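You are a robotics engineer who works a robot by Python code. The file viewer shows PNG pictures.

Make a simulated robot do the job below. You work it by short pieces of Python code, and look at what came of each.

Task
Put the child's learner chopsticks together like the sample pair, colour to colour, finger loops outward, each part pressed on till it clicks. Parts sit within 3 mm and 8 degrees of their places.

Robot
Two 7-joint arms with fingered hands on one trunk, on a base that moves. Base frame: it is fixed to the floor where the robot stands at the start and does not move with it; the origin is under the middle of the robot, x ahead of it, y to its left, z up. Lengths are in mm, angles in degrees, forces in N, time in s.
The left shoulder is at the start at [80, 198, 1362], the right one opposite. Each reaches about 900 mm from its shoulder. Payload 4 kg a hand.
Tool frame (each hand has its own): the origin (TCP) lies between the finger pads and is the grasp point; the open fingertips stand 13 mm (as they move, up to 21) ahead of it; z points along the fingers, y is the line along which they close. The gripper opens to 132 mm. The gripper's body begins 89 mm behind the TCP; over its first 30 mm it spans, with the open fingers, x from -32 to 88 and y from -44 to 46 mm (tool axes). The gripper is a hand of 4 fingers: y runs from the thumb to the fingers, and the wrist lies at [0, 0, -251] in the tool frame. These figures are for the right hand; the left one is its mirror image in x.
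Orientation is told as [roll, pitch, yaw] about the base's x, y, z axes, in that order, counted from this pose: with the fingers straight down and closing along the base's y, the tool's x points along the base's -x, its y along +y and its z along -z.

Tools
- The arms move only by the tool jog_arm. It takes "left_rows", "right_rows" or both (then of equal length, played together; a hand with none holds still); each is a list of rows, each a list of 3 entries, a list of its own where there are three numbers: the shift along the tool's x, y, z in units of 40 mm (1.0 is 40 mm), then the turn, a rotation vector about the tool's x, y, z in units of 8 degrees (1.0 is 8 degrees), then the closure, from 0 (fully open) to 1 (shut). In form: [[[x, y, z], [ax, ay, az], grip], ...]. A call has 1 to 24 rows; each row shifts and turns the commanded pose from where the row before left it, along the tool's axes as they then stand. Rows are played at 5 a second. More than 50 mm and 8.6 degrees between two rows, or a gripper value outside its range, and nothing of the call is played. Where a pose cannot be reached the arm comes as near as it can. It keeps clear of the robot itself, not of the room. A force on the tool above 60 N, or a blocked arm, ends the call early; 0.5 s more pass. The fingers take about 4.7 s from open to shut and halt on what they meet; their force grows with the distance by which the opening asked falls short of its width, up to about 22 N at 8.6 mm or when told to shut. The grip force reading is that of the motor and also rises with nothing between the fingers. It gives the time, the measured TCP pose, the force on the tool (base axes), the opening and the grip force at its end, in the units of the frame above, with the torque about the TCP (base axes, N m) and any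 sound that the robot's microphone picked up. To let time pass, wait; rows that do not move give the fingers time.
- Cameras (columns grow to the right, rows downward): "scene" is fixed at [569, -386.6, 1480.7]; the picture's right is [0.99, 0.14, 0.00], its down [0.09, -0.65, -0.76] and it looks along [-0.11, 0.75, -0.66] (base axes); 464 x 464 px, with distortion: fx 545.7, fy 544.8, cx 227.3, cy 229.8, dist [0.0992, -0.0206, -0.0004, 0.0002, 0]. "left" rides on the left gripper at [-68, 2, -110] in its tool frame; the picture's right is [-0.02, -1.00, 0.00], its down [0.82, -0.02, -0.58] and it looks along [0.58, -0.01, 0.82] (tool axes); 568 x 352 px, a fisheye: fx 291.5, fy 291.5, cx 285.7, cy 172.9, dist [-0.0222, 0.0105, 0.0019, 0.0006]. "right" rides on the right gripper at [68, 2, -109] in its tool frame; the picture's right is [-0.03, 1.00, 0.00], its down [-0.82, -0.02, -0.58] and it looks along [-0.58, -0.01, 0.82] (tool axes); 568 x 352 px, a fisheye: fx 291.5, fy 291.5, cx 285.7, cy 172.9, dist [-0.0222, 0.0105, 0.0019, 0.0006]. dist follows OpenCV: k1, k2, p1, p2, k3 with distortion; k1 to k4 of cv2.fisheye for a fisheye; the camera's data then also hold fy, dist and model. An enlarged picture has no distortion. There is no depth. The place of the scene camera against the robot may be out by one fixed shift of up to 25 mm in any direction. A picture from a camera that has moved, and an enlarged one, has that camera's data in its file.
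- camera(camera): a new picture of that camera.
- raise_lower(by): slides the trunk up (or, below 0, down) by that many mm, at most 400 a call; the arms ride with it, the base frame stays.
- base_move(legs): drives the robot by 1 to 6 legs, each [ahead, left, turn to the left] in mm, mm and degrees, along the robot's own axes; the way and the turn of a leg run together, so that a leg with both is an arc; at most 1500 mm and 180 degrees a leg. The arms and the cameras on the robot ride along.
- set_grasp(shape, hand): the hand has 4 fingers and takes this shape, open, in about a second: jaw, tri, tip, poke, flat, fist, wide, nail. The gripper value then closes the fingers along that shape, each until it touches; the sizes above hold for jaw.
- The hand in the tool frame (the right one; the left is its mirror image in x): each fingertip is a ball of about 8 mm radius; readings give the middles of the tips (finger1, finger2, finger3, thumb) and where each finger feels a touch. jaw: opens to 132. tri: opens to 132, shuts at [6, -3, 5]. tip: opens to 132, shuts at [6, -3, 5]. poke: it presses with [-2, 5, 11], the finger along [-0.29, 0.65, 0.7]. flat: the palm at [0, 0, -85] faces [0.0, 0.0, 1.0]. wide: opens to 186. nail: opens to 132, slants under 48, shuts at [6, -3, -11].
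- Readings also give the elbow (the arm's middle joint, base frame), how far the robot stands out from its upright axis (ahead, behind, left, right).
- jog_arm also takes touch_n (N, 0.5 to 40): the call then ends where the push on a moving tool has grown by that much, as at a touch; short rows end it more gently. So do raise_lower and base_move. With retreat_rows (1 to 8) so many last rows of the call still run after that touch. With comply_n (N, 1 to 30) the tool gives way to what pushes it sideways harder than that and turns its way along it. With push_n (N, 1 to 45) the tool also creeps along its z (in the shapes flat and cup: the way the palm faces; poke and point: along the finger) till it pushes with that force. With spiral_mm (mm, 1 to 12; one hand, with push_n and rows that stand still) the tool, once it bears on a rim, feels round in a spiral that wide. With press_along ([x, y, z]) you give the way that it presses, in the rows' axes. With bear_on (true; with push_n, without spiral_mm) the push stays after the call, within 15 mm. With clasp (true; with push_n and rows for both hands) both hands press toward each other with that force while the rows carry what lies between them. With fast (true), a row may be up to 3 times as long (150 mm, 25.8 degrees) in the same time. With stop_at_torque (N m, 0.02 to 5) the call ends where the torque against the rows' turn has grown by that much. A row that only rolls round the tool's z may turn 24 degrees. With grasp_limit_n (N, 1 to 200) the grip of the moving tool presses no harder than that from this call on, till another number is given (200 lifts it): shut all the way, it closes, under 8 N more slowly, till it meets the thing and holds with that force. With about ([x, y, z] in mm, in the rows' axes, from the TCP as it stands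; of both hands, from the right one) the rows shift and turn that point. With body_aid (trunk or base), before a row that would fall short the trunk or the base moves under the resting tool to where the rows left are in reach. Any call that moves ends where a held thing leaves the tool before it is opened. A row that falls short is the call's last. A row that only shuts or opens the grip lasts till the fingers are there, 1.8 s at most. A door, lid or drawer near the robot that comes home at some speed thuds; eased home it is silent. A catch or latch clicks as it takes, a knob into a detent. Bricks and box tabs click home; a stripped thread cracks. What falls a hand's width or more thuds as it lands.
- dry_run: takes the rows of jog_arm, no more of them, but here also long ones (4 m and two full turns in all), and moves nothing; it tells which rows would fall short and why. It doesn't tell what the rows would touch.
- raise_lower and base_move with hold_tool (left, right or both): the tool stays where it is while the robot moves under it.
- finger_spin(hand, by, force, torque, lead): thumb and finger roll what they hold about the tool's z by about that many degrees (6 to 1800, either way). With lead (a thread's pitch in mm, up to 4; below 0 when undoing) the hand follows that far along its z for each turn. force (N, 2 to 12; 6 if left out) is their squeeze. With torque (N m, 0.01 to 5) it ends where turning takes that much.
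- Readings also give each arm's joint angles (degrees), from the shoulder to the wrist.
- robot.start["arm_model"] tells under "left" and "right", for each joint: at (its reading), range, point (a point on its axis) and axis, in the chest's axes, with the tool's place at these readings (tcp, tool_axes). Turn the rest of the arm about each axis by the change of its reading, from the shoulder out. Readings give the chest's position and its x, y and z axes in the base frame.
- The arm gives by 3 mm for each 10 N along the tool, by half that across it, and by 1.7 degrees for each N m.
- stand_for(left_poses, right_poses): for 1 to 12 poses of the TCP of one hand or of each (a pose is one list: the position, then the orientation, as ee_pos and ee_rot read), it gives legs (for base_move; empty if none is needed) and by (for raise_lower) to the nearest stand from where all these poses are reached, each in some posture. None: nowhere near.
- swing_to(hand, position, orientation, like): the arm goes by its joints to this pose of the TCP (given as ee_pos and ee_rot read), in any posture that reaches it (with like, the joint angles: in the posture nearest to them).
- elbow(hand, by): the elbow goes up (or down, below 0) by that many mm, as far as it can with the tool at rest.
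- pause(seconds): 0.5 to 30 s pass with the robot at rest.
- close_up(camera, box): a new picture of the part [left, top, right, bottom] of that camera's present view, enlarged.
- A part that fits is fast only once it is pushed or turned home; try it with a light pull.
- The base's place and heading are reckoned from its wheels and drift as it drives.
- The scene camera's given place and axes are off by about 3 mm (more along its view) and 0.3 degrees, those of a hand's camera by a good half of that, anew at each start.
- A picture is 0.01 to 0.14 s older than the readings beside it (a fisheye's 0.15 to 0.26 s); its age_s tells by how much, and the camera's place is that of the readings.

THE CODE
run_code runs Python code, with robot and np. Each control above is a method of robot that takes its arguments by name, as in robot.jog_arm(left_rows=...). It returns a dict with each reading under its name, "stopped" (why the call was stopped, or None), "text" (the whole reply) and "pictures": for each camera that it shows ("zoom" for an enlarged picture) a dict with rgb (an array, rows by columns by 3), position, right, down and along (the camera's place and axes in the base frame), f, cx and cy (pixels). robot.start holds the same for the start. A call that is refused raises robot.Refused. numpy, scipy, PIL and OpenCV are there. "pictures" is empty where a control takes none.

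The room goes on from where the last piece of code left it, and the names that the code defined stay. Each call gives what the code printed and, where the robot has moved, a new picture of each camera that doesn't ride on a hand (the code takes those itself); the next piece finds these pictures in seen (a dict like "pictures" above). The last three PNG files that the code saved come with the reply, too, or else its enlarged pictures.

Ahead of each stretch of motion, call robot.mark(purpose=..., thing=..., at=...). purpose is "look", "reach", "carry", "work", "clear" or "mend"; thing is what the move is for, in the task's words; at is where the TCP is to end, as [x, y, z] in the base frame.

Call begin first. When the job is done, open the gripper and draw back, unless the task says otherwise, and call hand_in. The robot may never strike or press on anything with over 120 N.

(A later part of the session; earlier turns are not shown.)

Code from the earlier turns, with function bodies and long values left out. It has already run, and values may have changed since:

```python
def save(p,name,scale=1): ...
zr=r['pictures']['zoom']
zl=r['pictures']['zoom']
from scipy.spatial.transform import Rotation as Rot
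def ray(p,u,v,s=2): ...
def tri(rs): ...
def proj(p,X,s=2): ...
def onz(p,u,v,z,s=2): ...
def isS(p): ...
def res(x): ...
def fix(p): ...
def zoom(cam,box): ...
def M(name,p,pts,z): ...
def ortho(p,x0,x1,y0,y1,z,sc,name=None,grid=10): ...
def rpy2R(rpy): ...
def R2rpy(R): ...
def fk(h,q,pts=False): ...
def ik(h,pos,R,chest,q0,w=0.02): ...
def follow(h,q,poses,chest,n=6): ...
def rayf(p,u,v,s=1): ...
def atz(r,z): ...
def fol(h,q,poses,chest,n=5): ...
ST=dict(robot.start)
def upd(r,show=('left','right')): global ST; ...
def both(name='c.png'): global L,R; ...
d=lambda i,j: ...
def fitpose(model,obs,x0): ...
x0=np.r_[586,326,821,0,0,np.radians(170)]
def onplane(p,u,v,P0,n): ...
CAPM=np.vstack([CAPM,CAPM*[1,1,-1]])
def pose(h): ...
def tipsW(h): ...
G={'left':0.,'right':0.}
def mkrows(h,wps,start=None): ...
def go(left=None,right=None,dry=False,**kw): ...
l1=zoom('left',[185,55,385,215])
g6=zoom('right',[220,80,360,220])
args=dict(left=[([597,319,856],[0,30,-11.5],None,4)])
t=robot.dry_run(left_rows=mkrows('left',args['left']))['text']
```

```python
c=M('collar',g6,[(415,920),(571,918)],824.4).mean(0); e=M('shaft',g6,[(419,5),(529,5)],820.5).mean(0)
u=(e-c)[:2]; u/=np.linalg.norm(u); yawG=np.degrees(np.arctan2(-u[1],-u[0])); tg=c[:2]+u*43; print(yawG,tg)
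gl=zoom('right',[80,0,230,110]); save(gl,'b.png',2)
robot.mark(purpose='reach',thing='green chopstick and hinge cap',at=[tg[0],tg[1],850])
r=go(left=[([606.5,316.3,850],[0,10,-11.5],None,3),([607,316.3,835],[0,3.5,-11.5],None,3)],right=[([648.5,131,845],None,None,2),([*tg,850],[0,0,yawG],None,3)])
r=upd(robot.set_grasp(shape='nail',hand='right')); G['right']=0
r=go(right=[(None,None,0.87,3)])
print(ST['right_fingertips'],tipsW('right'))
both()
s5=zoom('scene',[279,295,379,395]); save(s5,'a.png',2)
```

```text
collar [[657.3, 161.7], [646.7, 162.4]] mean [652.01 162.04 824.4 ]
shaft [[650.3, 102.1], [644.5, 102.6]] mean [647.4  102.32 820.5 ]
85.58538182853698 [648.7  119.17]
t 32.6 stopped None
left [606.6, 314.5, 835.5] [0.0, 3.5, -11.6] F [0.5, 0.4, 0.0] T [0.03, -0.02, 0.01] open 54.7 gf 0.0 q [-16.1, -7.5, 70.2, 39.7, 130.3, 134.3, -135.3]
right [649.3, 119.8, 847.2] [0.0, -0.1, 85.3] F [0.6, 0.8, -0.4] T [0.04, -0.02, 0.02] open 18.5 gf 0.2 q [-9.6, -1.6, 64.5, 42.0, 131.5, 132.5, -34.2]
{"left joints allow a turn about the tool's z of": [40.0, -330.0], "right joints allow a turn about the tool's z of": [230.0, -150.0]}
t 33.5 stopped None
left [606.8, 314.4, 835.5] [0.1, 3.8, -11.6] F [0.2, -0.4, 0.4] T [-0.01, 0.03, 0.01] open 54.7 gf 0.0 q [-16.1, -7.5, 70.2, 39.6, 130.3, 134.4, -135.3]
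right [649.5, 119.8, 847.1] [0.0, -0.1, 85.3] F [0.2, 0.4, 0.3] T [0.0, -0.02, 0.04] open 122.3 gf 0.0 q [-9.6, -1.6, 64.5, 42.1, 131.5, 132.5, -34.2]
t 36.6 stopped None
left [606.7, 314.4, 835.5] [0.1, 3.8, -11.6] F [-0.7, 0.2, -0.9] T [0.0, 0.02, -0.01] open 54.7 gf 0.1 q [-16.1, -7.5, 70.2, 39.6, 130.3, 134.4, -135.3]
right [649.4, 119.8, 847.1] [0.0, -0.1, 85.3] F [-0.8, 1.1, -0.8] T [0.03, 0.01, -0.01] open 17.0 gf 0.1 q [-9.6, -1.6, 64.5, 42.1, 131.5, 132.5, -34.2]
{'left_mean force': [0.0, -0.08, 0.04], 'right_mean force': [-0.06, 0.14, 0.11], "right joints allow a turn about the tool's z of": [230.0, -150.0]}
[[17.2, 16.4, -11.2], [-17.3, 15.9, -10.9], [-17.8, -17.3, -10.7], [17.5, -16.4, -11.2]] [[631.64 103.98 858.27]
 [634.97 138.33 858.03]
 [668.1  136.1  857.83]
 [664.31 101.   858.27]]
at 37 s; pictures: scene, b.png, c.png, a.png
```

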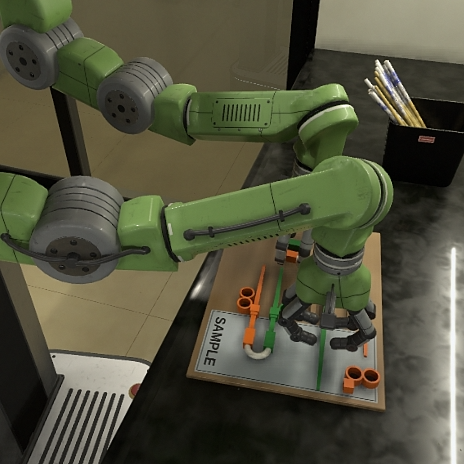

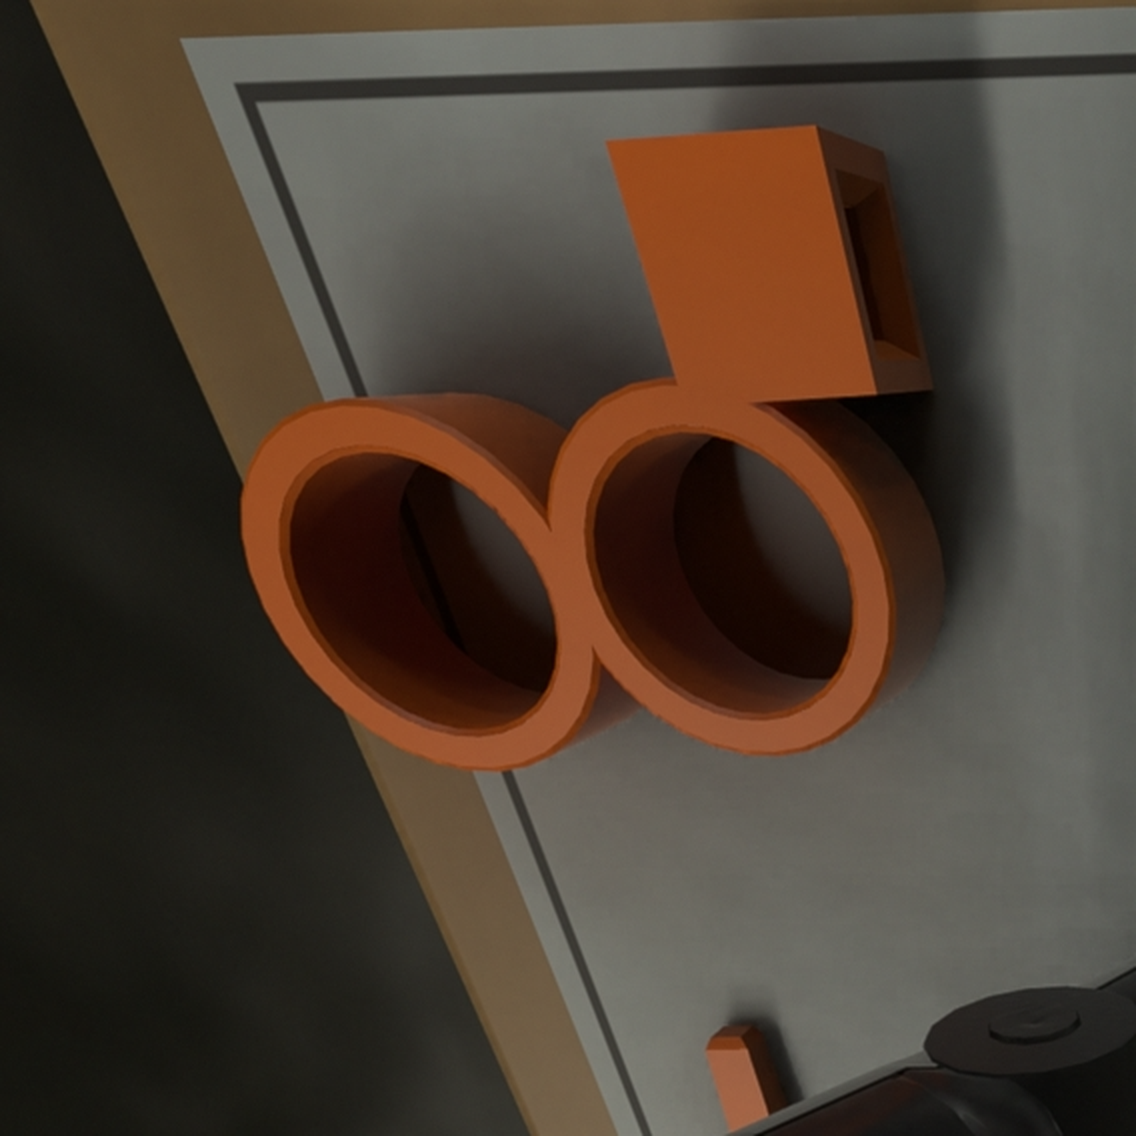

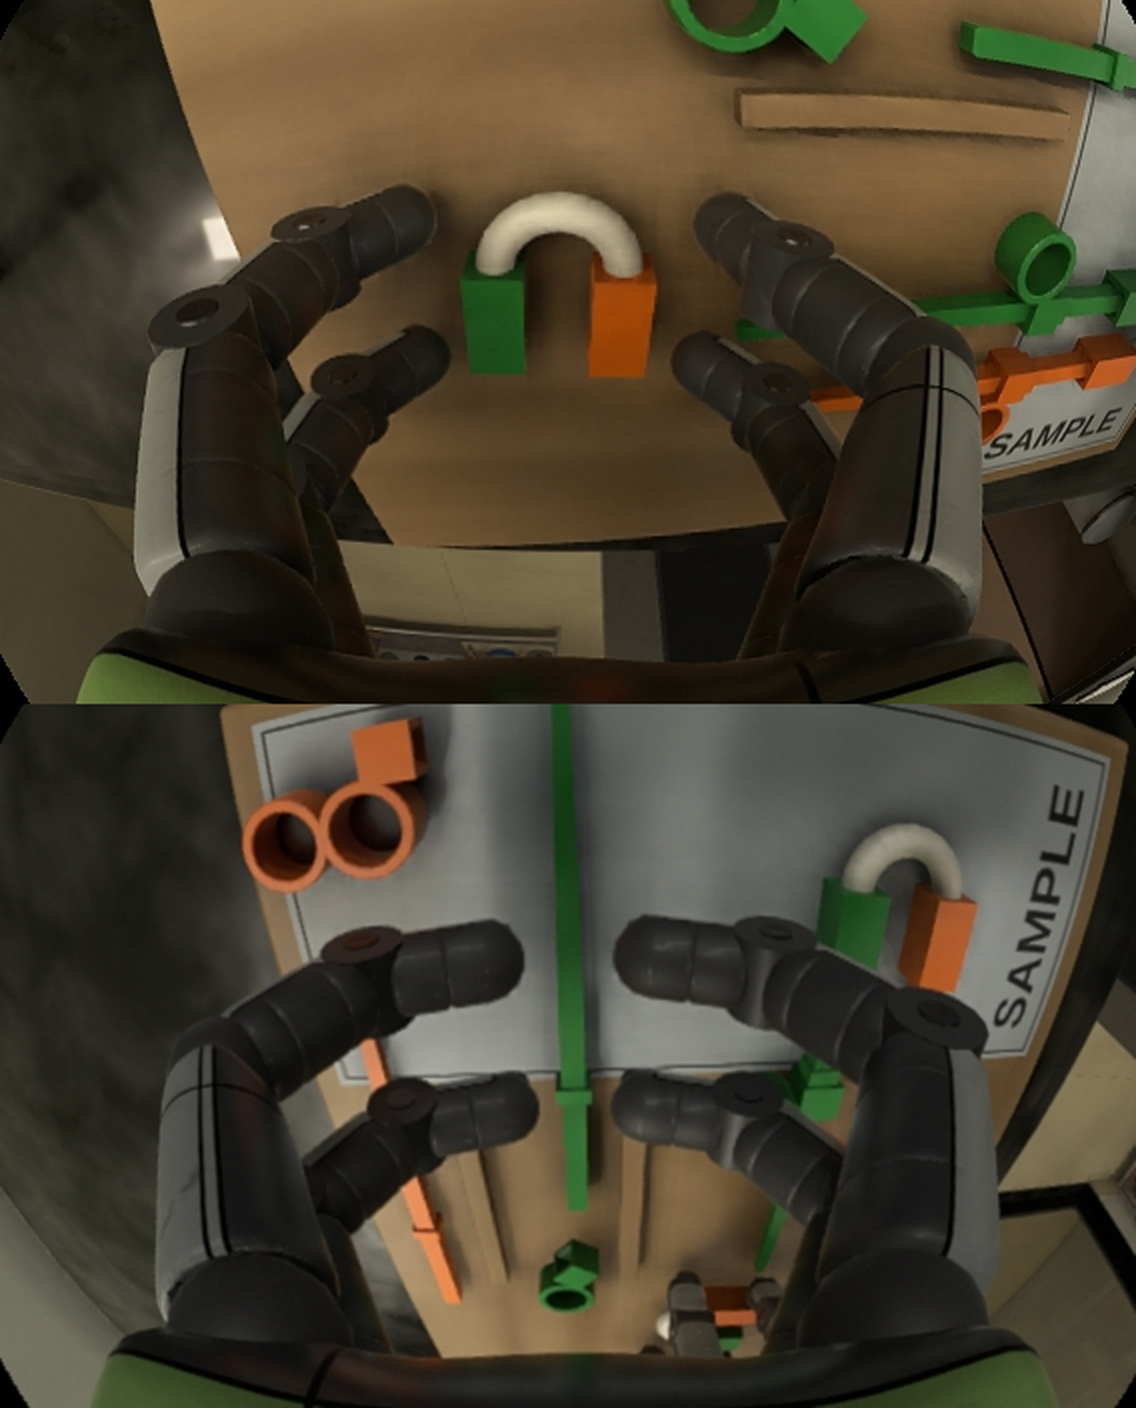

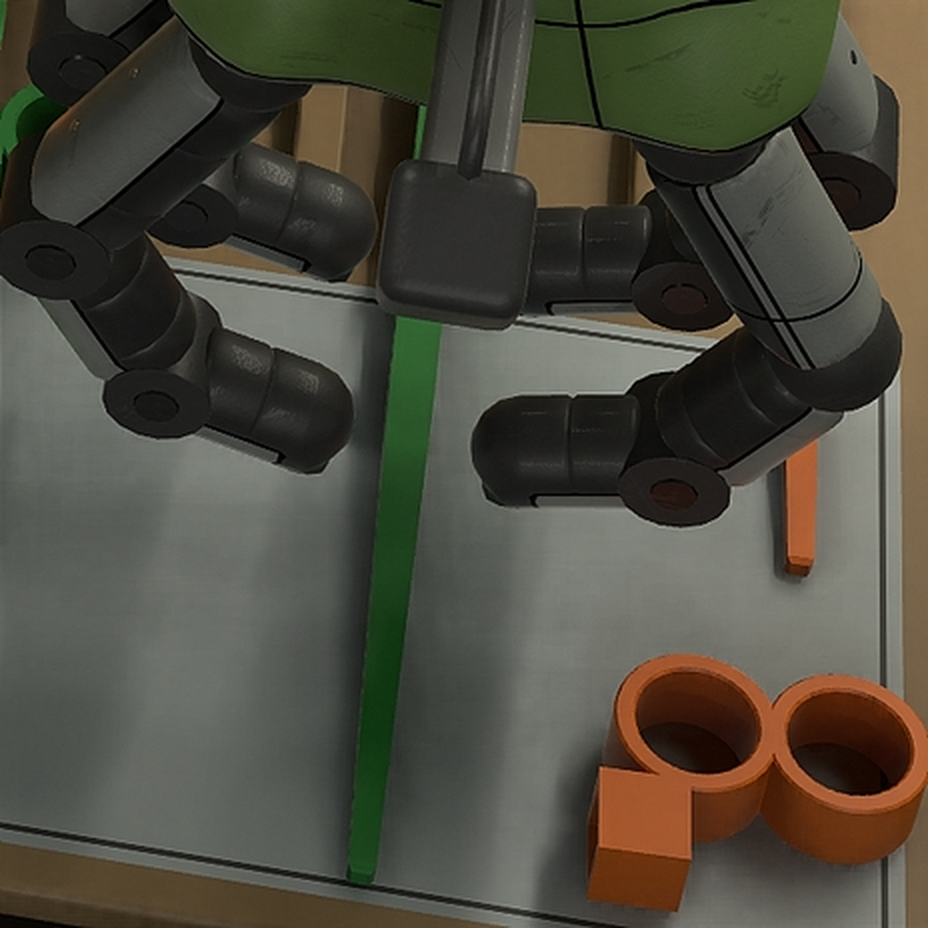

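```python
M('sleeve',gl,[(608,142),(817,126),(877,394)],828.1)
M('sleeveb',gl,[(884,152),(932,389)],813.9)
M('ring',gl,[(765,756),(490,771)],828.1)
g7=zoom('right',[150,10,390,250]); save(g7,'a.png',2)
l4=zoom('left',[185,55,385,215]); save(l4,'c.png',2)
```

```text
sleeve [[690.4, 52.1], [677.0, 52.5], [677.5, 66.5]] mean [681.64  57.05 828.1 ]
sleeveb [[677.2, 52.5], [677.8, 66.5]] mean [677.54  59.51 813.9 ]
ring [[693.6, 88.8], [715.7, 88.1]] mean [704.69  88.45 828.1 ]
at 37 s; pictures: a.png, c.png
```

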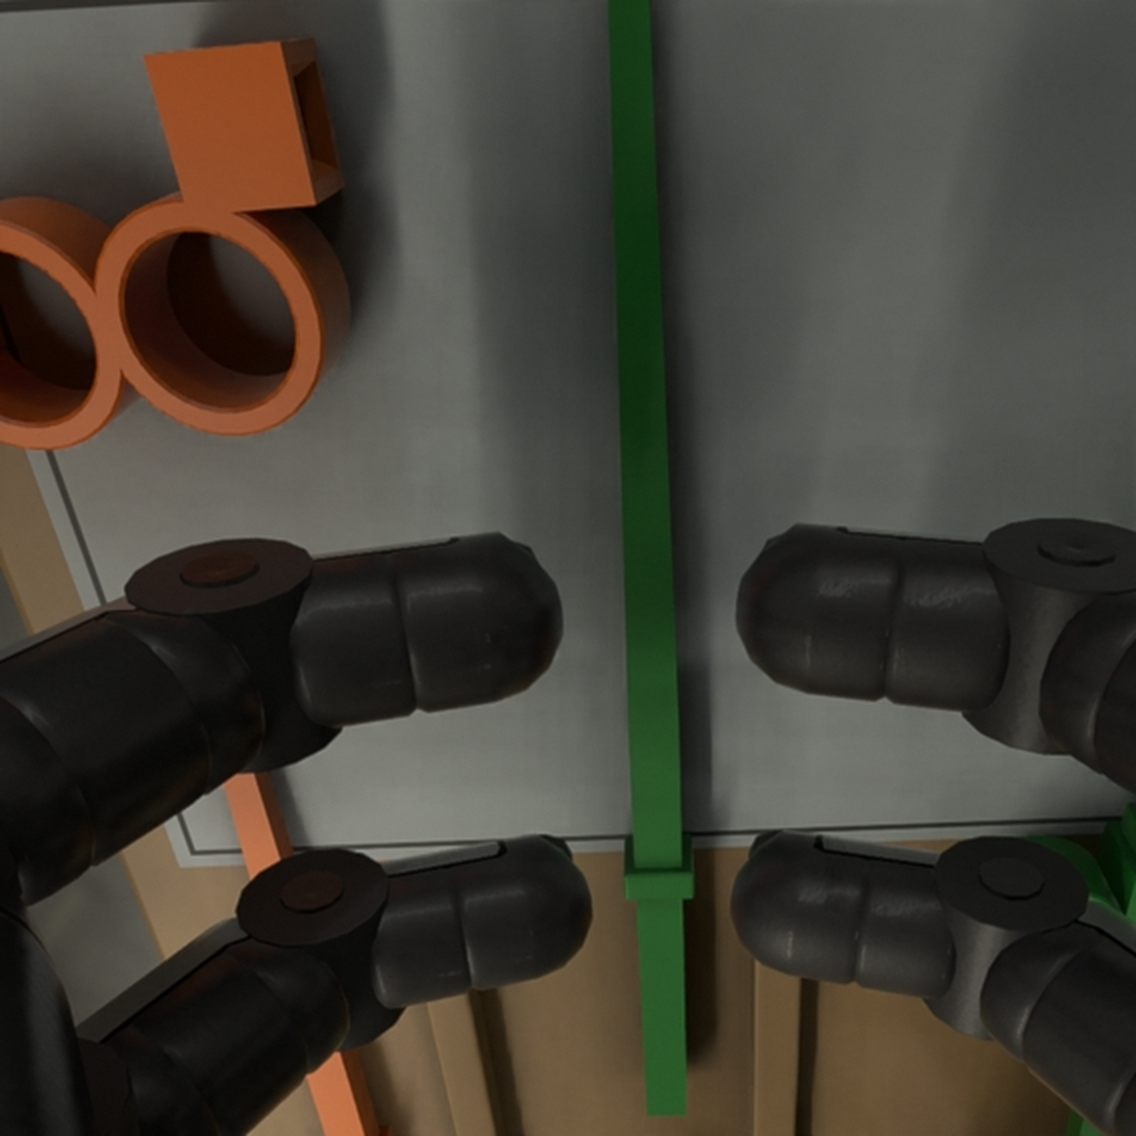

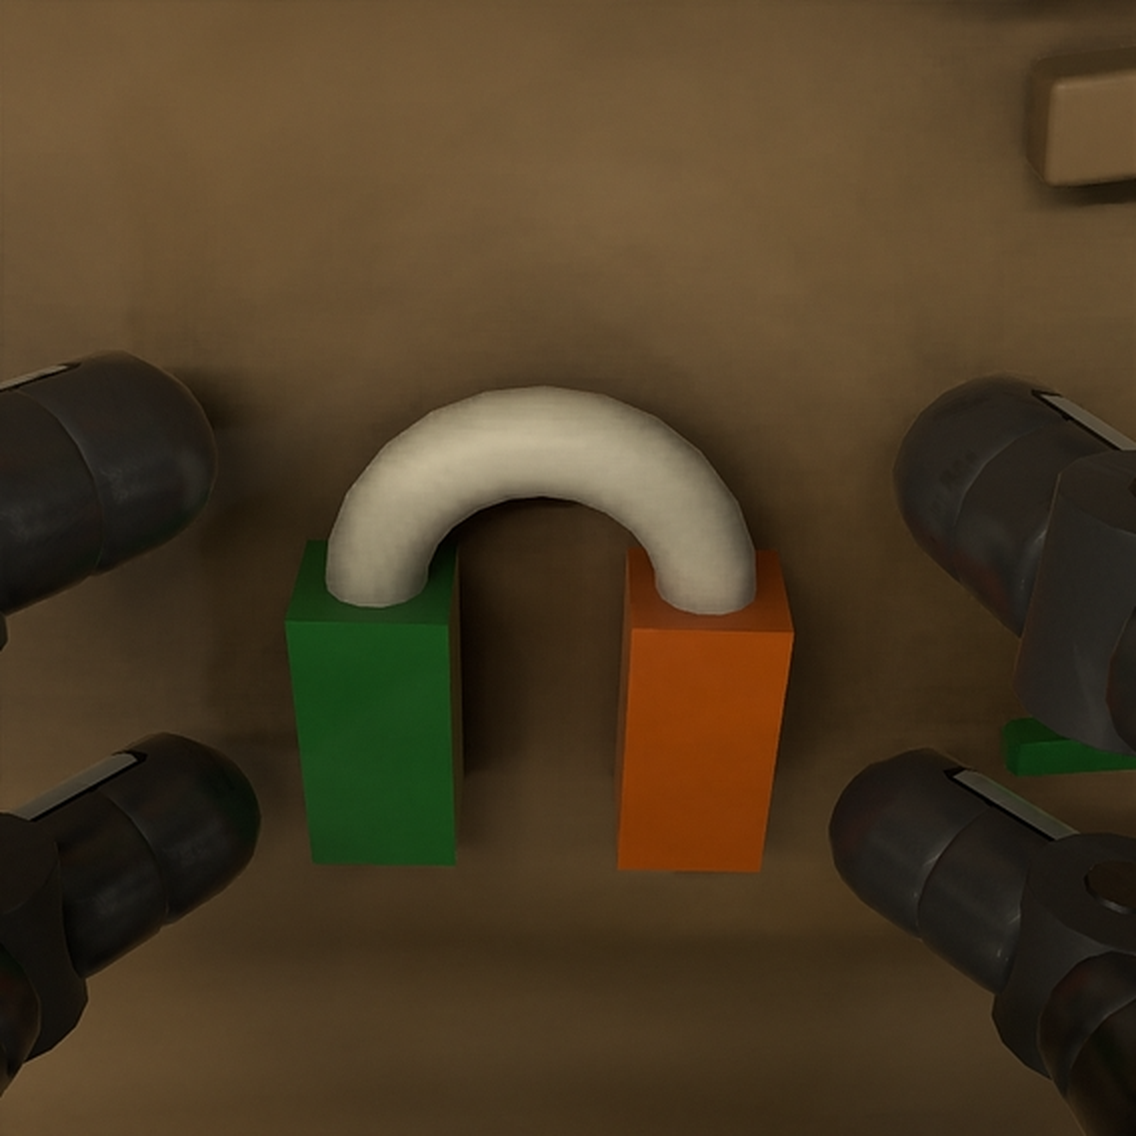

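```python
c=M('collar',g7,[(625,873),(693,872)],824.4).mean(0); e=M('shaft',g7,[(609,5),(650,5)],819).mean(0)
u=(e-c)[:2]; u/=np.linalg.norm(u); yawG=np.degrees(np.arctan2(-u[1],-u[0])); tg=c[:2]+u*39.5; print(yawG,tg); M('ring',g7,[(235,436)],828.1)
a=fitpose(CAPM,[(l4,list(range(8))+[11,14],[(312,863),(455,865),(448,624),(286,620),(618,869),(761,871),(794,632),(631,628),(305,540),(777,552)])],x0); print(a[0],a[2],a[3])
p,Rm=pose('left'); print('cap in left',Rm.T@(a[0]-p))
tl=a[0]-24*a[1][:,0]; print(tl)
assert abs(tg[0]-649)<2 and abs(tg[1]-123)<2 and np.linalg.norm(tl[:2]-p[:2])<3.5
robot.mark(purpose='reach',thing='green chopstick and hinge cap',at=[tg[0],tg[1],813])
r=go(left=[([tl[0],tl[1],832],[0,3.5,-11.5],None,4)],right=[([*tg,816.5],[0,0,yawG],None,4)])
r=go(left=[(pose('left')[0]+[0,0,-3],None,None,3)],touch_n=2.5)
```

```text
collar [[656.8, 161.5], [646.5, 162.4]] mean [651.62 161.96 824.4 ]
shaft [[645.2, 53.7], [641.1, 54.2]] mean [643.16  53.96 819.  ]
85.52297123014809 [648.53 122.58]
ring [[692.9, 89.3]] mean [692.9   89.31 828.1 ]
[583.18 323.42 821.01] [ -0.14  -0.03 168.51] 0.8412951717435401
cap in left [23.84  4.07 16.12]
[606.7  318.64 820.99]
Traceback (most recent call last):
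  File "code33", line 7, in <module>
    assert abs(tg[0]-649)<2 and abs(tg[1]-123)<2 and np.linalg.norm(tl[:2]-p[:2])<3.5
           ^^^^^^^^^^^^^^^^^^^^^^^^^^^^^^^^^^^^^^^^^^^^^^^^^^^^^^^^^^^^^^^^^^^^^^^^^^
AssertionError
at 37 s; pictures: none, as the robot has not moved
```

```python
def caminT(h,pic):
    p,Rm=pose(h); return Rm.T@(np.array(pic['position'])-p), Rm.T@np.array([pic['right'],pic['down'],pic['along']]).T
np.set_printoptions(precision=3)
print(caminT('left',l4)); print(caminT('right',g7))
for h,pic in (('left',zl),('right',zr)):
    p=np.array(robot.start[h+'_ee_pos']);Rm=rpy2R(robot.start[h+'_ee_rot']); print(Rm.T@(pic['position']-p), Rm.T@np.array([pic['right'],pic['down'],pic['along']]).T)
p=np.array([608.3,317.2,869.3]);Rm=rpy2R([-0.2,7.2,-11.4]); print(Rm.T@(l1['position']-p))
print(proj(l4,tipsW('left')))
print(proj(l4,[a[0],a[0]-28*a[1][:,0]]))
np.set_printoptions(precision=2)
```

```text
(array([ -67.304,    3.29 , -107.692]), array([[-0.028,  0.817,  0.575],
       [-1.   , -0.022, -0.018],
       [-0.002, -0.575,  0.818]]))
(array([  67.294,    3.181, -110.818]), array([[-0.026, -0.815, -0.578],
       [ 1.   , -0.022, -0.015],
       [-0.001, -0.578,  0.816]]))
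[ -68.41     1.69  -108.917] [[-0.025  0.817  0.576]
 [-1.    -0.021 -0.014]
 [ 0.    -0.576  0.817]]
[  69.5    2.9 -107.9] [[-0.025 -0.816 -0.578]
 [ 1.    -0.021 -0.014]
 [-0.001 -0.578  0.816]]
[ -68.618   -0.364 -107.144]
[[ 166.682  474.77 ]
 [ 211.634  831.081]
 [ 942.795  854.762]
 [1032.93   499.01 ]]
[[537.715 821.358]
 [541.293 587.307]]
at 37 s; pictures: none, as the robot has not moved
```

```python
def orth(A):
    U,_,V=np.linalg.svd(np.array(A)); return U@V
CAM={'left':[np.array([-68.1,0.,-108.7]),orth([[-0.025,0.817,0.576],[-1,-0.021,-0.014],[0,-0.576,0.817]])],
     'right':[np.array([68.3,2.,-109.2]),orth([[-0.025,-0.816,-0.578],[1,-0.021,-0.014],[0,-0.578,0.816]])]}
def inT(h,pic):
    q=dict(pic); q['position']=CAM[h][0].copy(); q['right'],q['down'],q['along']=CAM[h][1].T; return q
for h,pic,pts,z in (('left',l4,[(216,455),(894,478),(260,822),(829,832)],6),('right',g7,[(563,620),(737,607),(593,908),(731,905)],-10.5)):
    P=np.array([onz(inT(h,pic),u,v,z) for u,v in pts]); print(h,P); CAM[h][0][1]-=P[:,1].mean(); print(CAM[h][0])
def rel(h,steps,**kw):
    "steps: (base-frame shift, base-frame rotvec deg or None, grip, n)"
    p,Rm=pose(h); w=[]
    for d,rv,g,n in steps:
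        p=p+np.array(d,float)
        if rv is not None: Rm=Rot.from_rotvec(rv,degrees=True).as_matrix()@Rm
        w.append((p,Rm,g,n))
    return w
robot.mark(purpose='reach',thing='green chopstick and hinge cap',at=[tg[0],tg[1],813])
r=go(left=rel('left',[([0.2,0.9,-3.5],None,None,4)]),right=rel('right',[([0.2,3,-30],None,None,4)]))
r=go(left=rel('left',[([0,0,-3],None,None,3)]),touch_n=2.5)
```

```text
left [[-19.88  27.86   6.  ]
 [-19.28 -27.62   6.  ]
 [ 17.26  27.84   6.  ]
 [ 17.07 -26.8    6.  ]]
[ -68.1    -0.32 -108.7 ]
right [[ 19.09  -7.93 -10.5 ]
 [ 20.04   8.82 -10.5 ]
 [-17.58  -7.09 -10.5 ]
 [-17.53   8.78 -10.5 ]]
[  68.3     1.35 -109.2 ]
t 38.0 stopped None
left [606.5, 316.4, 832.0] [0.3, 3.4, -11.3] F [-1.5, 0.2, 3.4] T [0.07, -0.08, 0.01] open 55.0 gf 0.1 q [-16.0, -7.2, 69.4, 39.8, 130.6, 133.5, -134.8]
right [648.3, 121.8, 817.4] [0.0, -0.1, 85.3] F [0.5, -0.2, -1.0] T [0.02, 0.01, 0.02] open 17.3 gf 0.1 q [-10.0, -0.4, 58.7, 43.3, 135.2, 126.7, -30.2]
{'left_touch': [[-22.9, 35.7, 13.9], None, None, None], "left joints allow a turn about the tool's z of": [40.0, -330.0], "right joints allow a turn about the tool's z of": [220.0, -150.0]}
t 39.2 stopped stopped in row 3 (left hand): the force on the tool changed by as much as was asked; the commanded pose now lies on the row's line, as far along as the tool got
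left [608.7, 314.3, 831.2] [0.3, 3.5, -11.4] F [-0.3, -0.3, 2.5] T [0.01, -0.06, 0.01] open 54.6 gf 0.1 q [-16.1, -7.1, 69.3, 40.0, 130.7, 133.3, -134.6]
right [648.6, 121.6, 817.5] [0.0, -0.1, 85.3] F [0.4, 0.0, -0.1] T [0.03, -0.03, 0.01] open 17.3 gf 0.0 q [-10.0, -0.4, 58.7, 43.3, 135.2, 126.7, -30.2]
{'left_touch': [[-23.2, 36.0, 14.7], None, None, [-23.6, -39.1, 13.4]], "left joints allow a turn about the tool's z of": [40.0, -330.0], 'stopped in row 3 (left hand)': "the force on the tool changed by as much as was asked; the commanded pose now lies on the row's line, as far along as the tool got"}
at 39 s; pictures: scene
```

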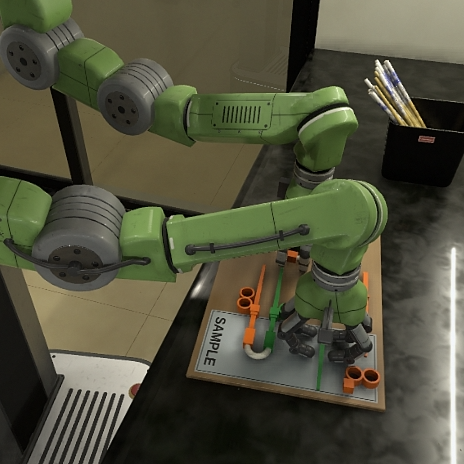

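```python
r=go(left=rel('left',[([0,0,0.5],None,1.0,1),([0,0,0],None,1.0,3)]))
print(ST['left_fingertips']); l5=zoom('left',[205,70,365,215]); save(l5,'a.png',2)
r=go(right=rel('right',[([0,0,-6.5],None,None,4)]),touch_n=2.5)
print(ST['right_fingertips'])
g8=zoom('right',[200,70,370,240]); save(g8,'c.png',2)
```

```text
t 41.9 stopped None
left [608.8, 314.8, 831.5] [0.1, 3.9, -11.9] F [-0.7, 0.5, 0.2] T [-0.01, -0.02, 0.01] open 22.3 gf 19.0 q [-15.9, -6.6, 69.3, 39.1, 130.6, 133.8, -135.5]
right [648.6, 121.7, 817.4] [0.0, -0.1, 85.3] F [0.0, -0.2, 0.0] T [-0.05, 0.02, -0.03] open 17.3 gf 0.1 q [-10.0, -0.5, 58.7, 43.3, 135.2, 126.7, -30.2]
{'left_mean force': [-0.13, 0.21, 0.01], 'left_touch': [[-14.9, 2.5, 5.9], [17.6, 22.3, 3.6], [18.1, -22.5, 5.1], None], 'right_mean force': [-0.1, 0.14, 0.21], "left joints allow a turn about the tool's z of": [40.0, -330.0]}
[[-18.2, 7.0, 1.1], [18.4, 27.5, 3.9], [18.2, -27.5, 5.1], [-19.2, -3.9, 0.1]]
t 43.3 stopped stopped in row 4 (right hand): the force on the tool changed by as much as was asked; the commanded pose now lies on the row's line, as far along as the tool got
left [608.9, 314.8, 831.4] [0.1, 3.9, -11.9] F [-0.1, 0.2, 0.6] T [0.03, 0.02, 0.02] open 22.2 gf 21.8 q [-15.9, -6.6, 69.3, 39.1, 130.5, 133.8, -135.5]
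right [648.6, 120.5, 812.5] [0.0, -0.1, 85.3] F [-1.0, 0.2, 0.9] T [0.02, -0.02, 0.0] open 17.4 gf 0.1 q [-9.9, -0.5, 58.3, 43.5, 135.5, 126.2, -30.0]
{'left_touch': [None, [18.7, 22.3, 3.8], [17.4, -22.2, 5.5], None], "right joints allow a turn about the tool's z of": [210.0, -150.0], 'stopped in row 4 (right hand)': "the force on the tool changed by as much as was asked; the commanded pose now lies on the row's line, as far along as the tool got"}
[[17.2, 16.4, -11.2], [-17.9, 16.9, -11.7], [-17.8, -17.3, -10.7], [17.5, -16.4, -11.2]]
at 43 s; pictures: scene, a.png, c.png
```

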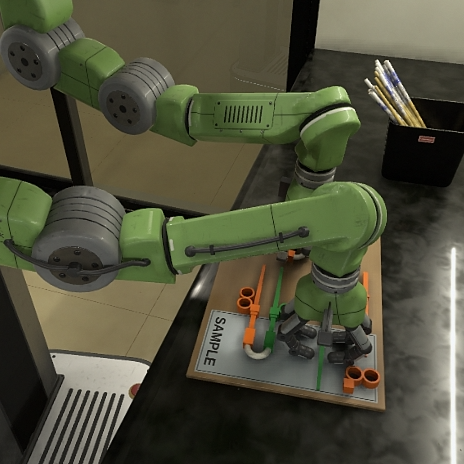

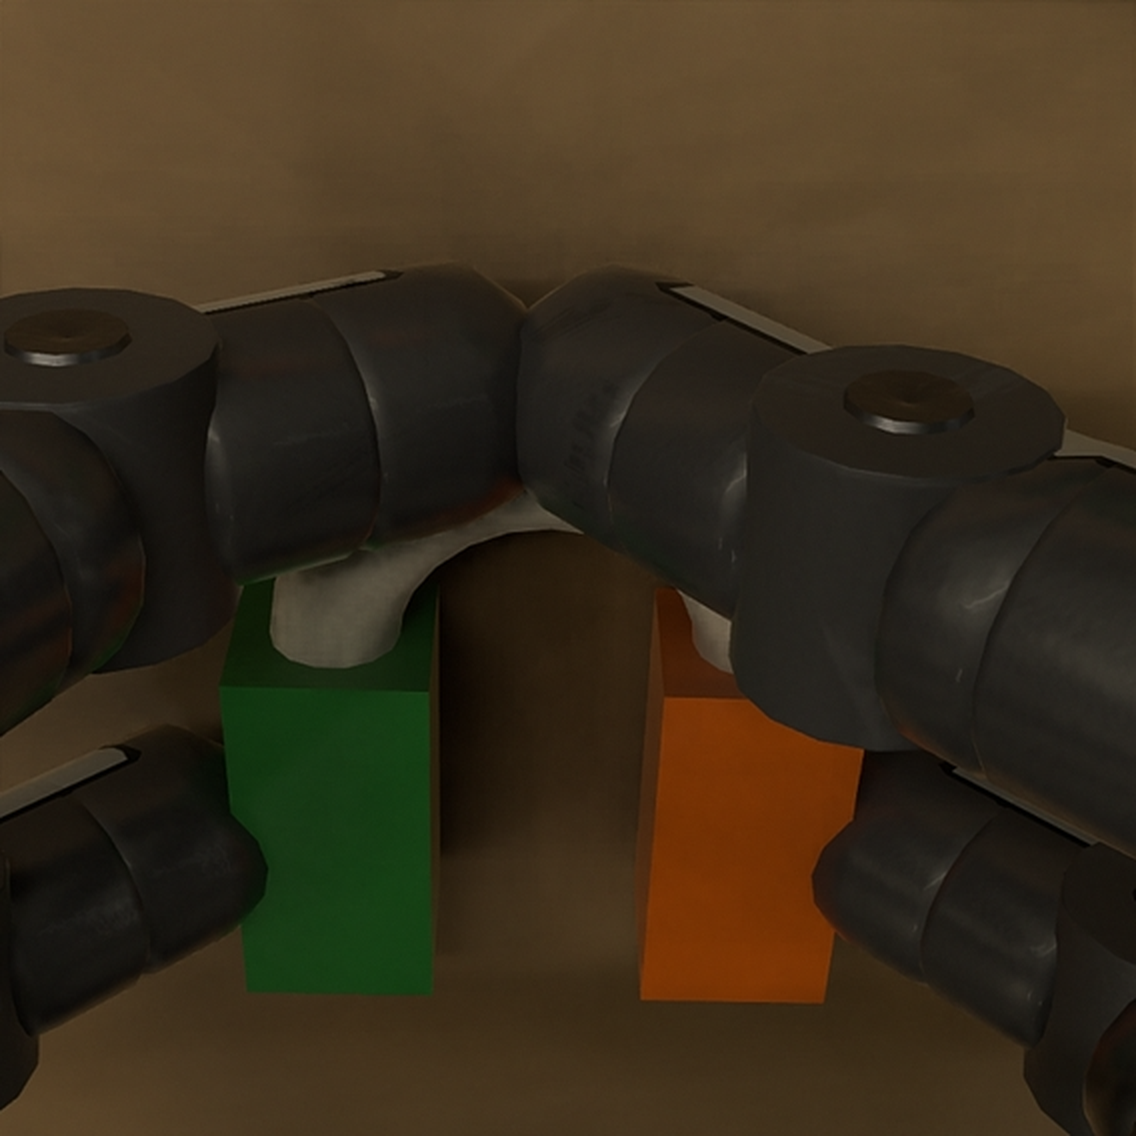

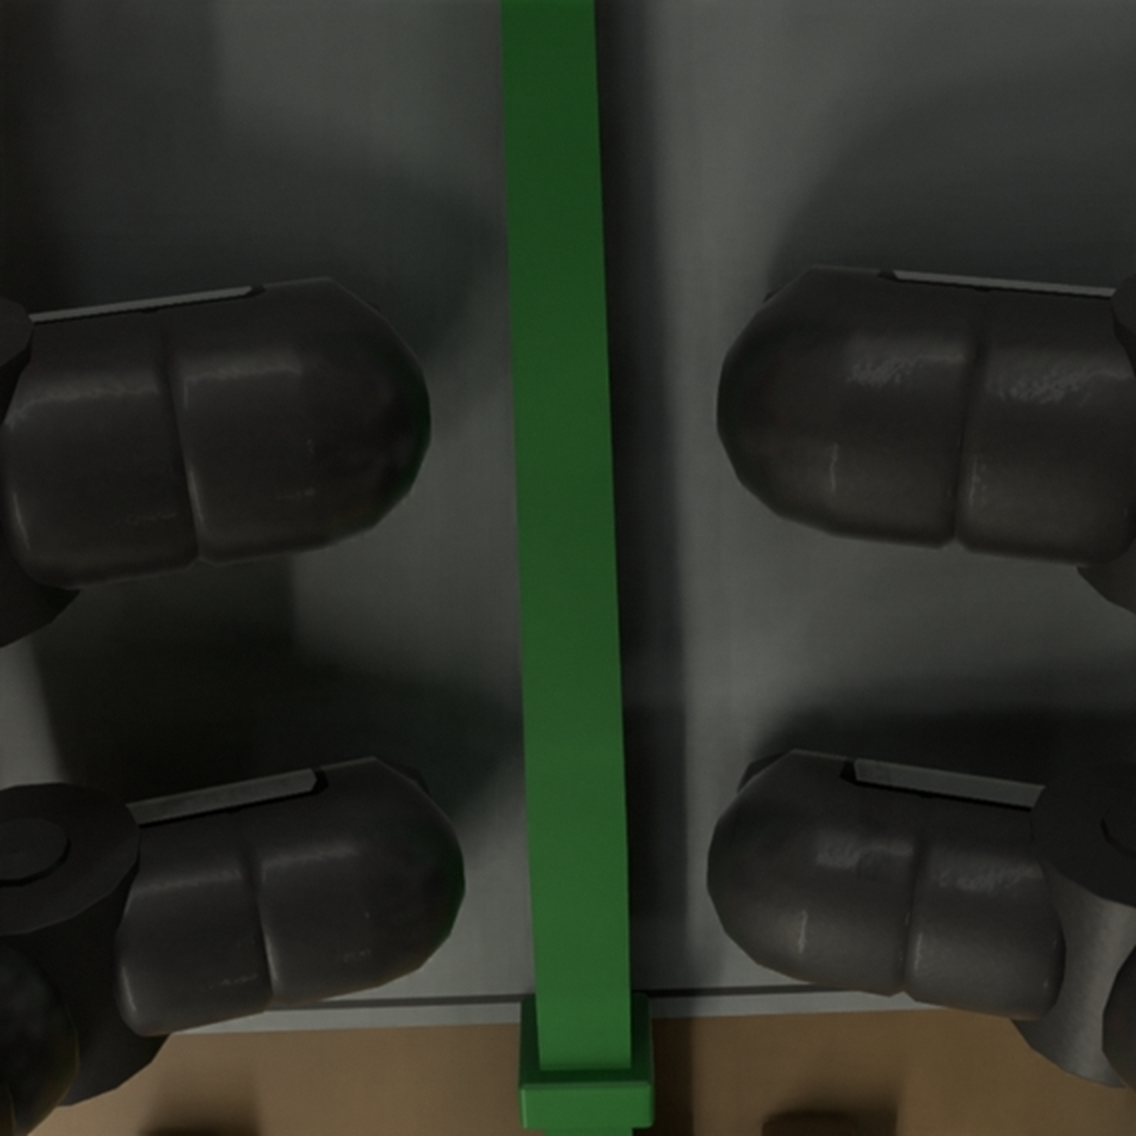

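```python
xT=np.r_[24,0,14,np.pi,0,0]
b0=fitpose(CAPM,[(inT('left',l4),list(range(8))+[11,14],[(312,863),(455,865),(448,624),(286,620),(618,869),(761,871),(794,632),(631,628),(305,540),(777,552)])],xT); print(b0[0],b0[2],b0[3])
b1=fitpose(CAPM,[(inT('left',l5),[0,1,2,3,4,5,7,15],[(247,992),(432,994),(428,691),(220,686),(641,999),(824,1002),(664,696),(656,589)])],xT); print(b1[0],b1[2],b1[3])
print((np.array(ST['left_fingertips'])-b1[0])@b1[1], ST['left_fingertips'])
```

```text
[23.16  1.02 15.01] [179.84  -3.72   0.07] 0.8404131296122244
[30.44  0.17 10.66] [179.34  -1.85   0.57] 0.4062518295963963
[[-48.85  -7.41   7.91]
 [-11.98 -27.52   6.06]
 [-12.69  27.48   5.48]
 [-49.99   3.47   9.  ]] [[-18.2, 7.0, 1.1], [18.4, 27.5, 3.9], [18.2, -27.5, 5.1], [-19.2, -3.9, 0.1]]
at 43 s; pictures: none, as the robot has not moved
```

```python
r=go(left=[(None,None,0.905,3)])
print(ST['left_fingertips']); l6=zoom('left',[205,70,365,215]); save(l6,'a.png',2)
r=go(right=[(None,None,1.0,4)],push_n=3,grasp_limit_n=5)
print(ST['right_fingertips'])
g9=zoom('right',[200,70,370,240]); save(g9,'c.png',2)
s6=zoom('scene',[279,305,369,395]); save(s6,'b.png',2)
```

```text
t 44.0 stopped None
left [608.8, 314.8, 831.5] [0.1, 3.9, -11.9] F [0.5, 0.2, 0.2] T [0.01, 0.0, -0.02] open 22.2 gf 22.1 q [-15.9, -6.6, 69.3, 39.1, 130.6, 133.8, -135.5]
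right [648.5, 120.5, 812.5] [0.0, -0.1, 85.3] F [0.6, -0.7, 1.1] T [0.0, 0.01, 0.01] open 17.4 gf 0.1 q [-9.9, -0.5, 58.3, 43.5, 135.5, 126.2, -29.9]
{'left_mean force': [-0.24, 0.1, -0.01], 'left_touch': [None, [17.5, 22.8, 4.3], [17.6, -22.7, 5.1], None], 'right_mean force': [-0.35, -0.21, -0.08], "left joints allow a turn about the tool's z of": [40.0, -330.0]}
[[-18.2, 7.0, 1.1], [18.4, 27.5, 3.9], [18.2, -27.5, 5.1], [-19.2, -3.9, 0.1]]
t 46.4 stopped None
left [606.4, 316.6, 832.4] [0.1, 3.9, -11.9] F [0.7, -0.3, -0.2] T [-0.03, 0.02, 0.0] open 22.2 gf 22.3 q [-15.9, -6.6, 69.3, 39.1, 130.6, 133.8, -135.5]
right [648.8, 120.4, 812.0] [0.0, -0.2, 85.3] F [-1.1, 0.3, 2.9] T [0.05, -0.01, 0.0] open 3.9 gf 5.3 q [-9.9, -0.3, 58.1, 43.5, 135.6, 126.1, -29.9]
{'left_mean force': [0.25, 0.15, 0.02], 'left_touch': [None, [17.8, 21.7, 4.9], [18.4, -22.0, 4.9], None], 'right_mean force': [-0.43, 0.0, 3.18], 'right_touch': [[17.8, 1.9, -10.4], [-19.1, 5.5, -9.2], [-18.7, -4.0, -10.1], [18.0, -4.1, -10.5]], "right joints allow a turn about the tool's z of": [210.0, -150.0]}
[[18.0, 7.6, -10.6], [-18.2, 9.4, -11.1], [-18.1, -9.1, -10.9], [17.8, -10.5, -12.4]]
at 46 s; pictures: scene, a.png, c.png, b.png
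```

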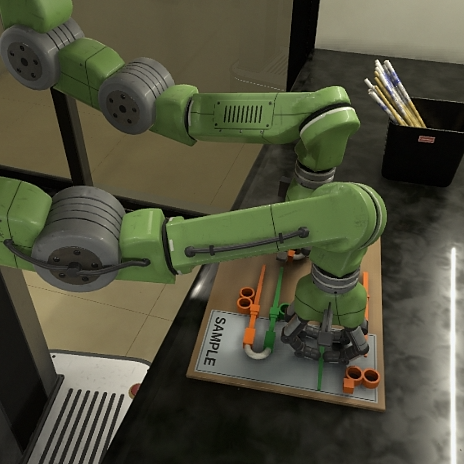

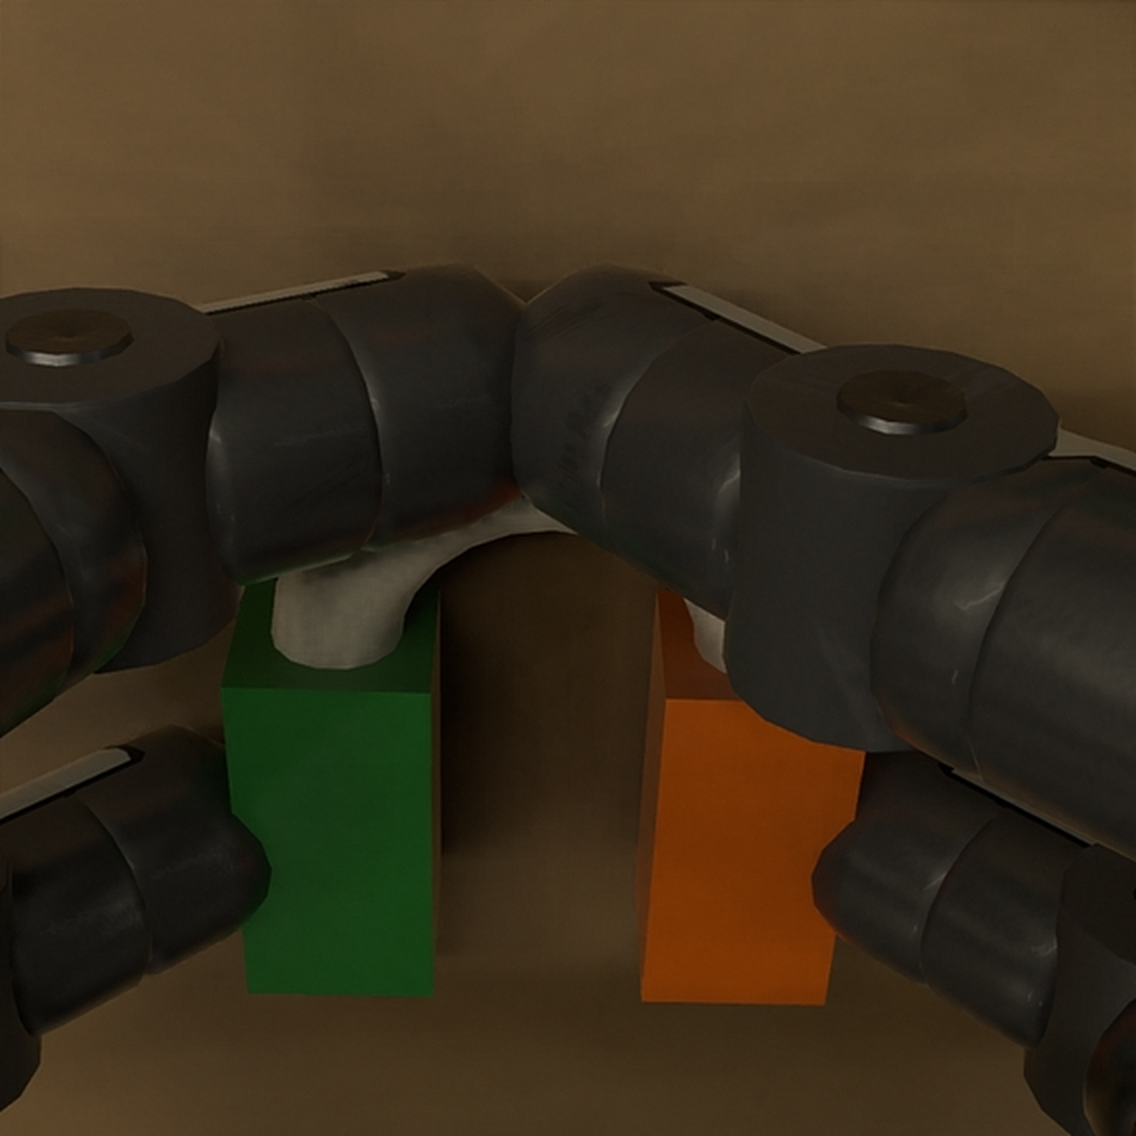

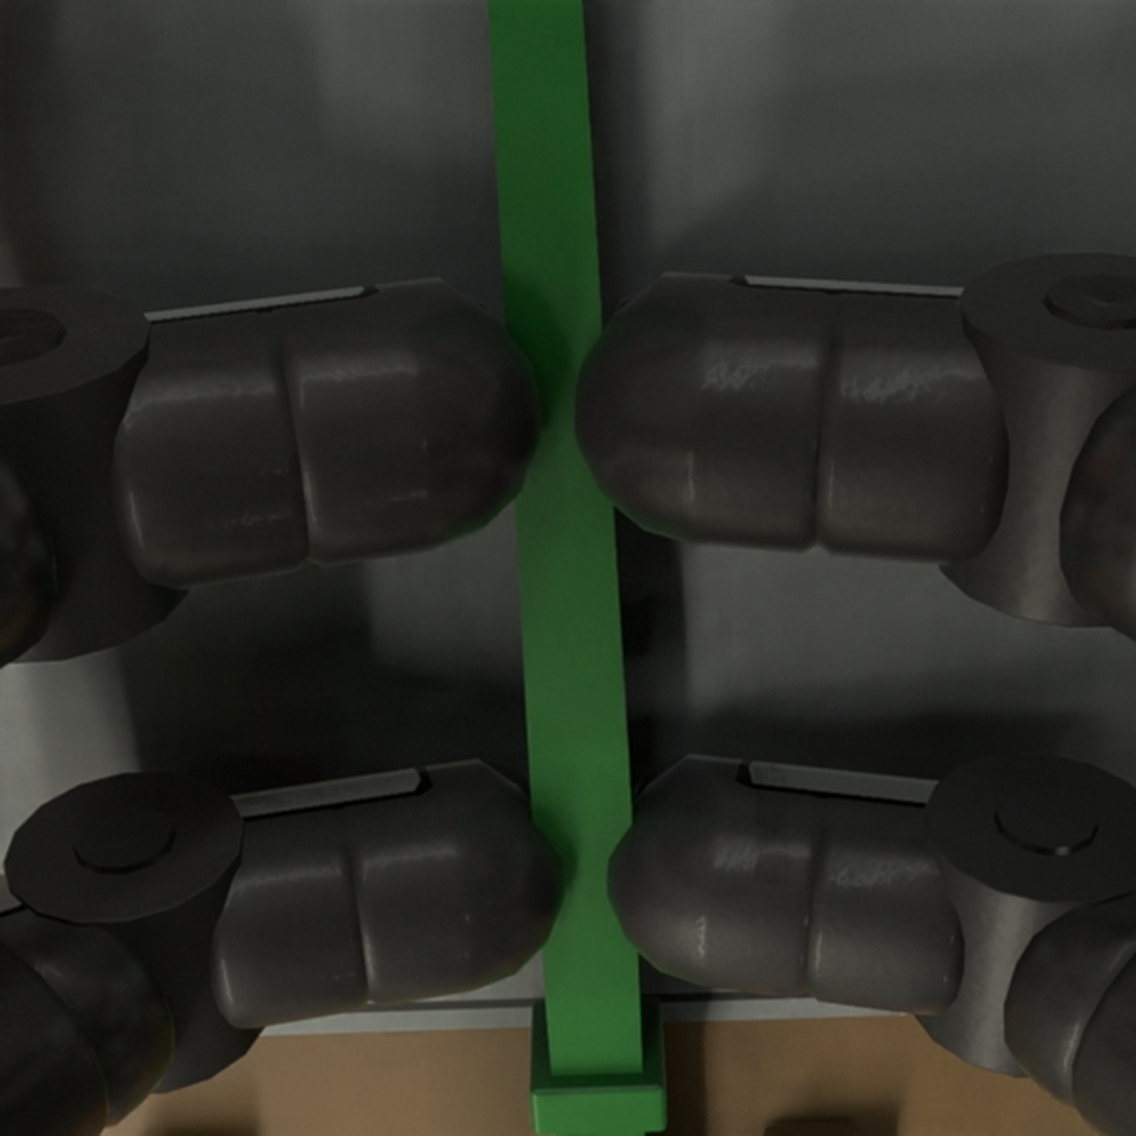

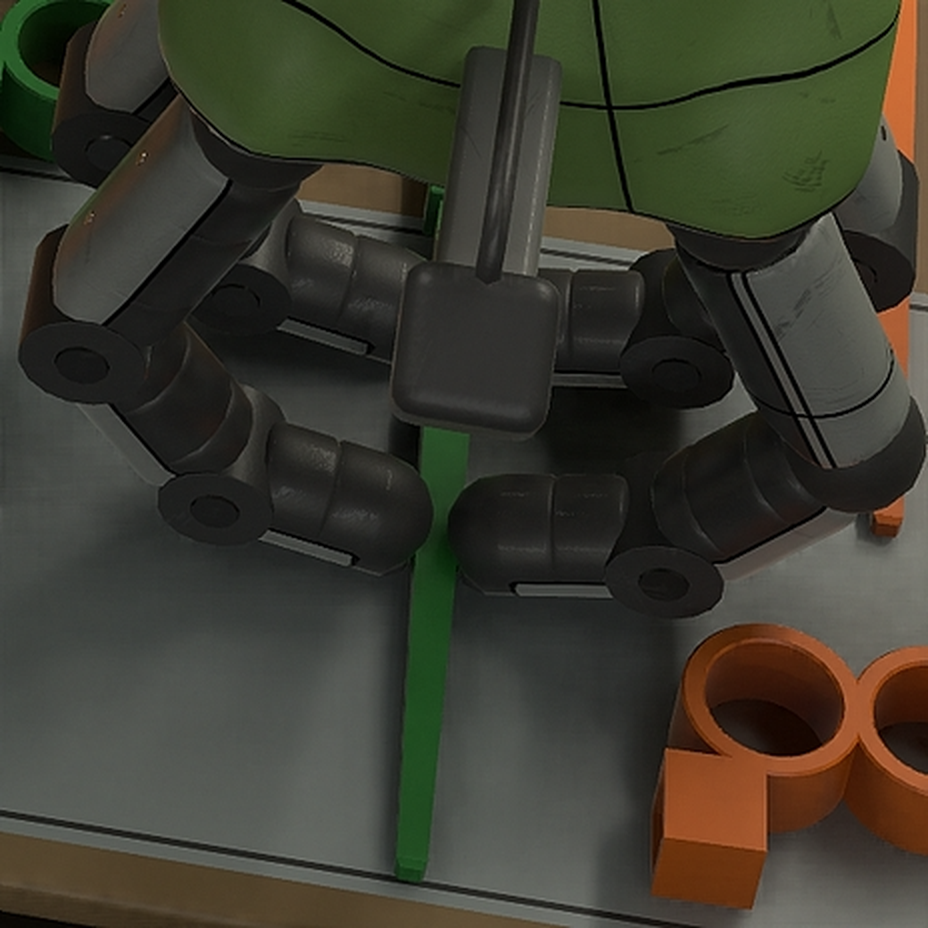

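```python
robot.mark(purpose='carry',thing='green chopstick and hinge cap',at=[648.7,120.5,822])
r=go(left=rel('left',[([0,0,8],None,1.0,2)]),right=rel('right',[([0,0,10],None,1.0,2)]))
print(ST['left_fingertips'],ST['right_fingertips']); l7=zoom('left',[205,70,365,215]); save(l7,'a.png',2)
g10=zoom('right',[200,70,370,240]); save(g10,'c.png',2)
s7=zoom('scene',[279,305,369,395]); save(s7,'b.png',2)
```

```text
t 47.3 stopped None
left [606.5, 316.0, 841.3] [0.1, 3.9, -11.9] F [-0.4, -0.5, 0.3] T [0.04, 0.01, 0.01] open 22.2 gf 21.9 q [-16.0, -7.0, 71.1, 38.7, 129.4, 135.5, -136.5]
right [648.1, 120.6, 820.7] [0.0, -0.1, 85.3] F [-0.3, 0.0, -0.6] T [0.02, 0.01, -0.01] open 3.5 gf 4.8 q [-9.9, -1.1, 59.7, 43.6, 134.5, 127.8, -31.0]
{'left_touch': [None, [17.1, 22.3, 4.0], [17.1, -22.4, 4.7], None], 'right_touch': [[17.4, 3.0, -10.1], [-19.3, 3.2, -11.0], [-18.2, -4.0, -11.1], [18.0, -3.8, -10.0]], "left joints allow a turn about the tool's z of": [40.0, -330.0], "right joints allow a turn about the tool's z of": [220.0, -150.0]}
[[-18.2, 7.0, 1.1], [18.4, 27.5, 3.9], [18.2, -27.5, 5.1], [-19.2, -3.9, 0.1]] [[18.0, 7.6, -10.6], [-18.2, 9.4, -11.1], [-18.1, -9.1, -10.9], [18.2, -10.7, -11.0]]
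at 47 s; pictures: scene, a.png, c.png, b.png
```

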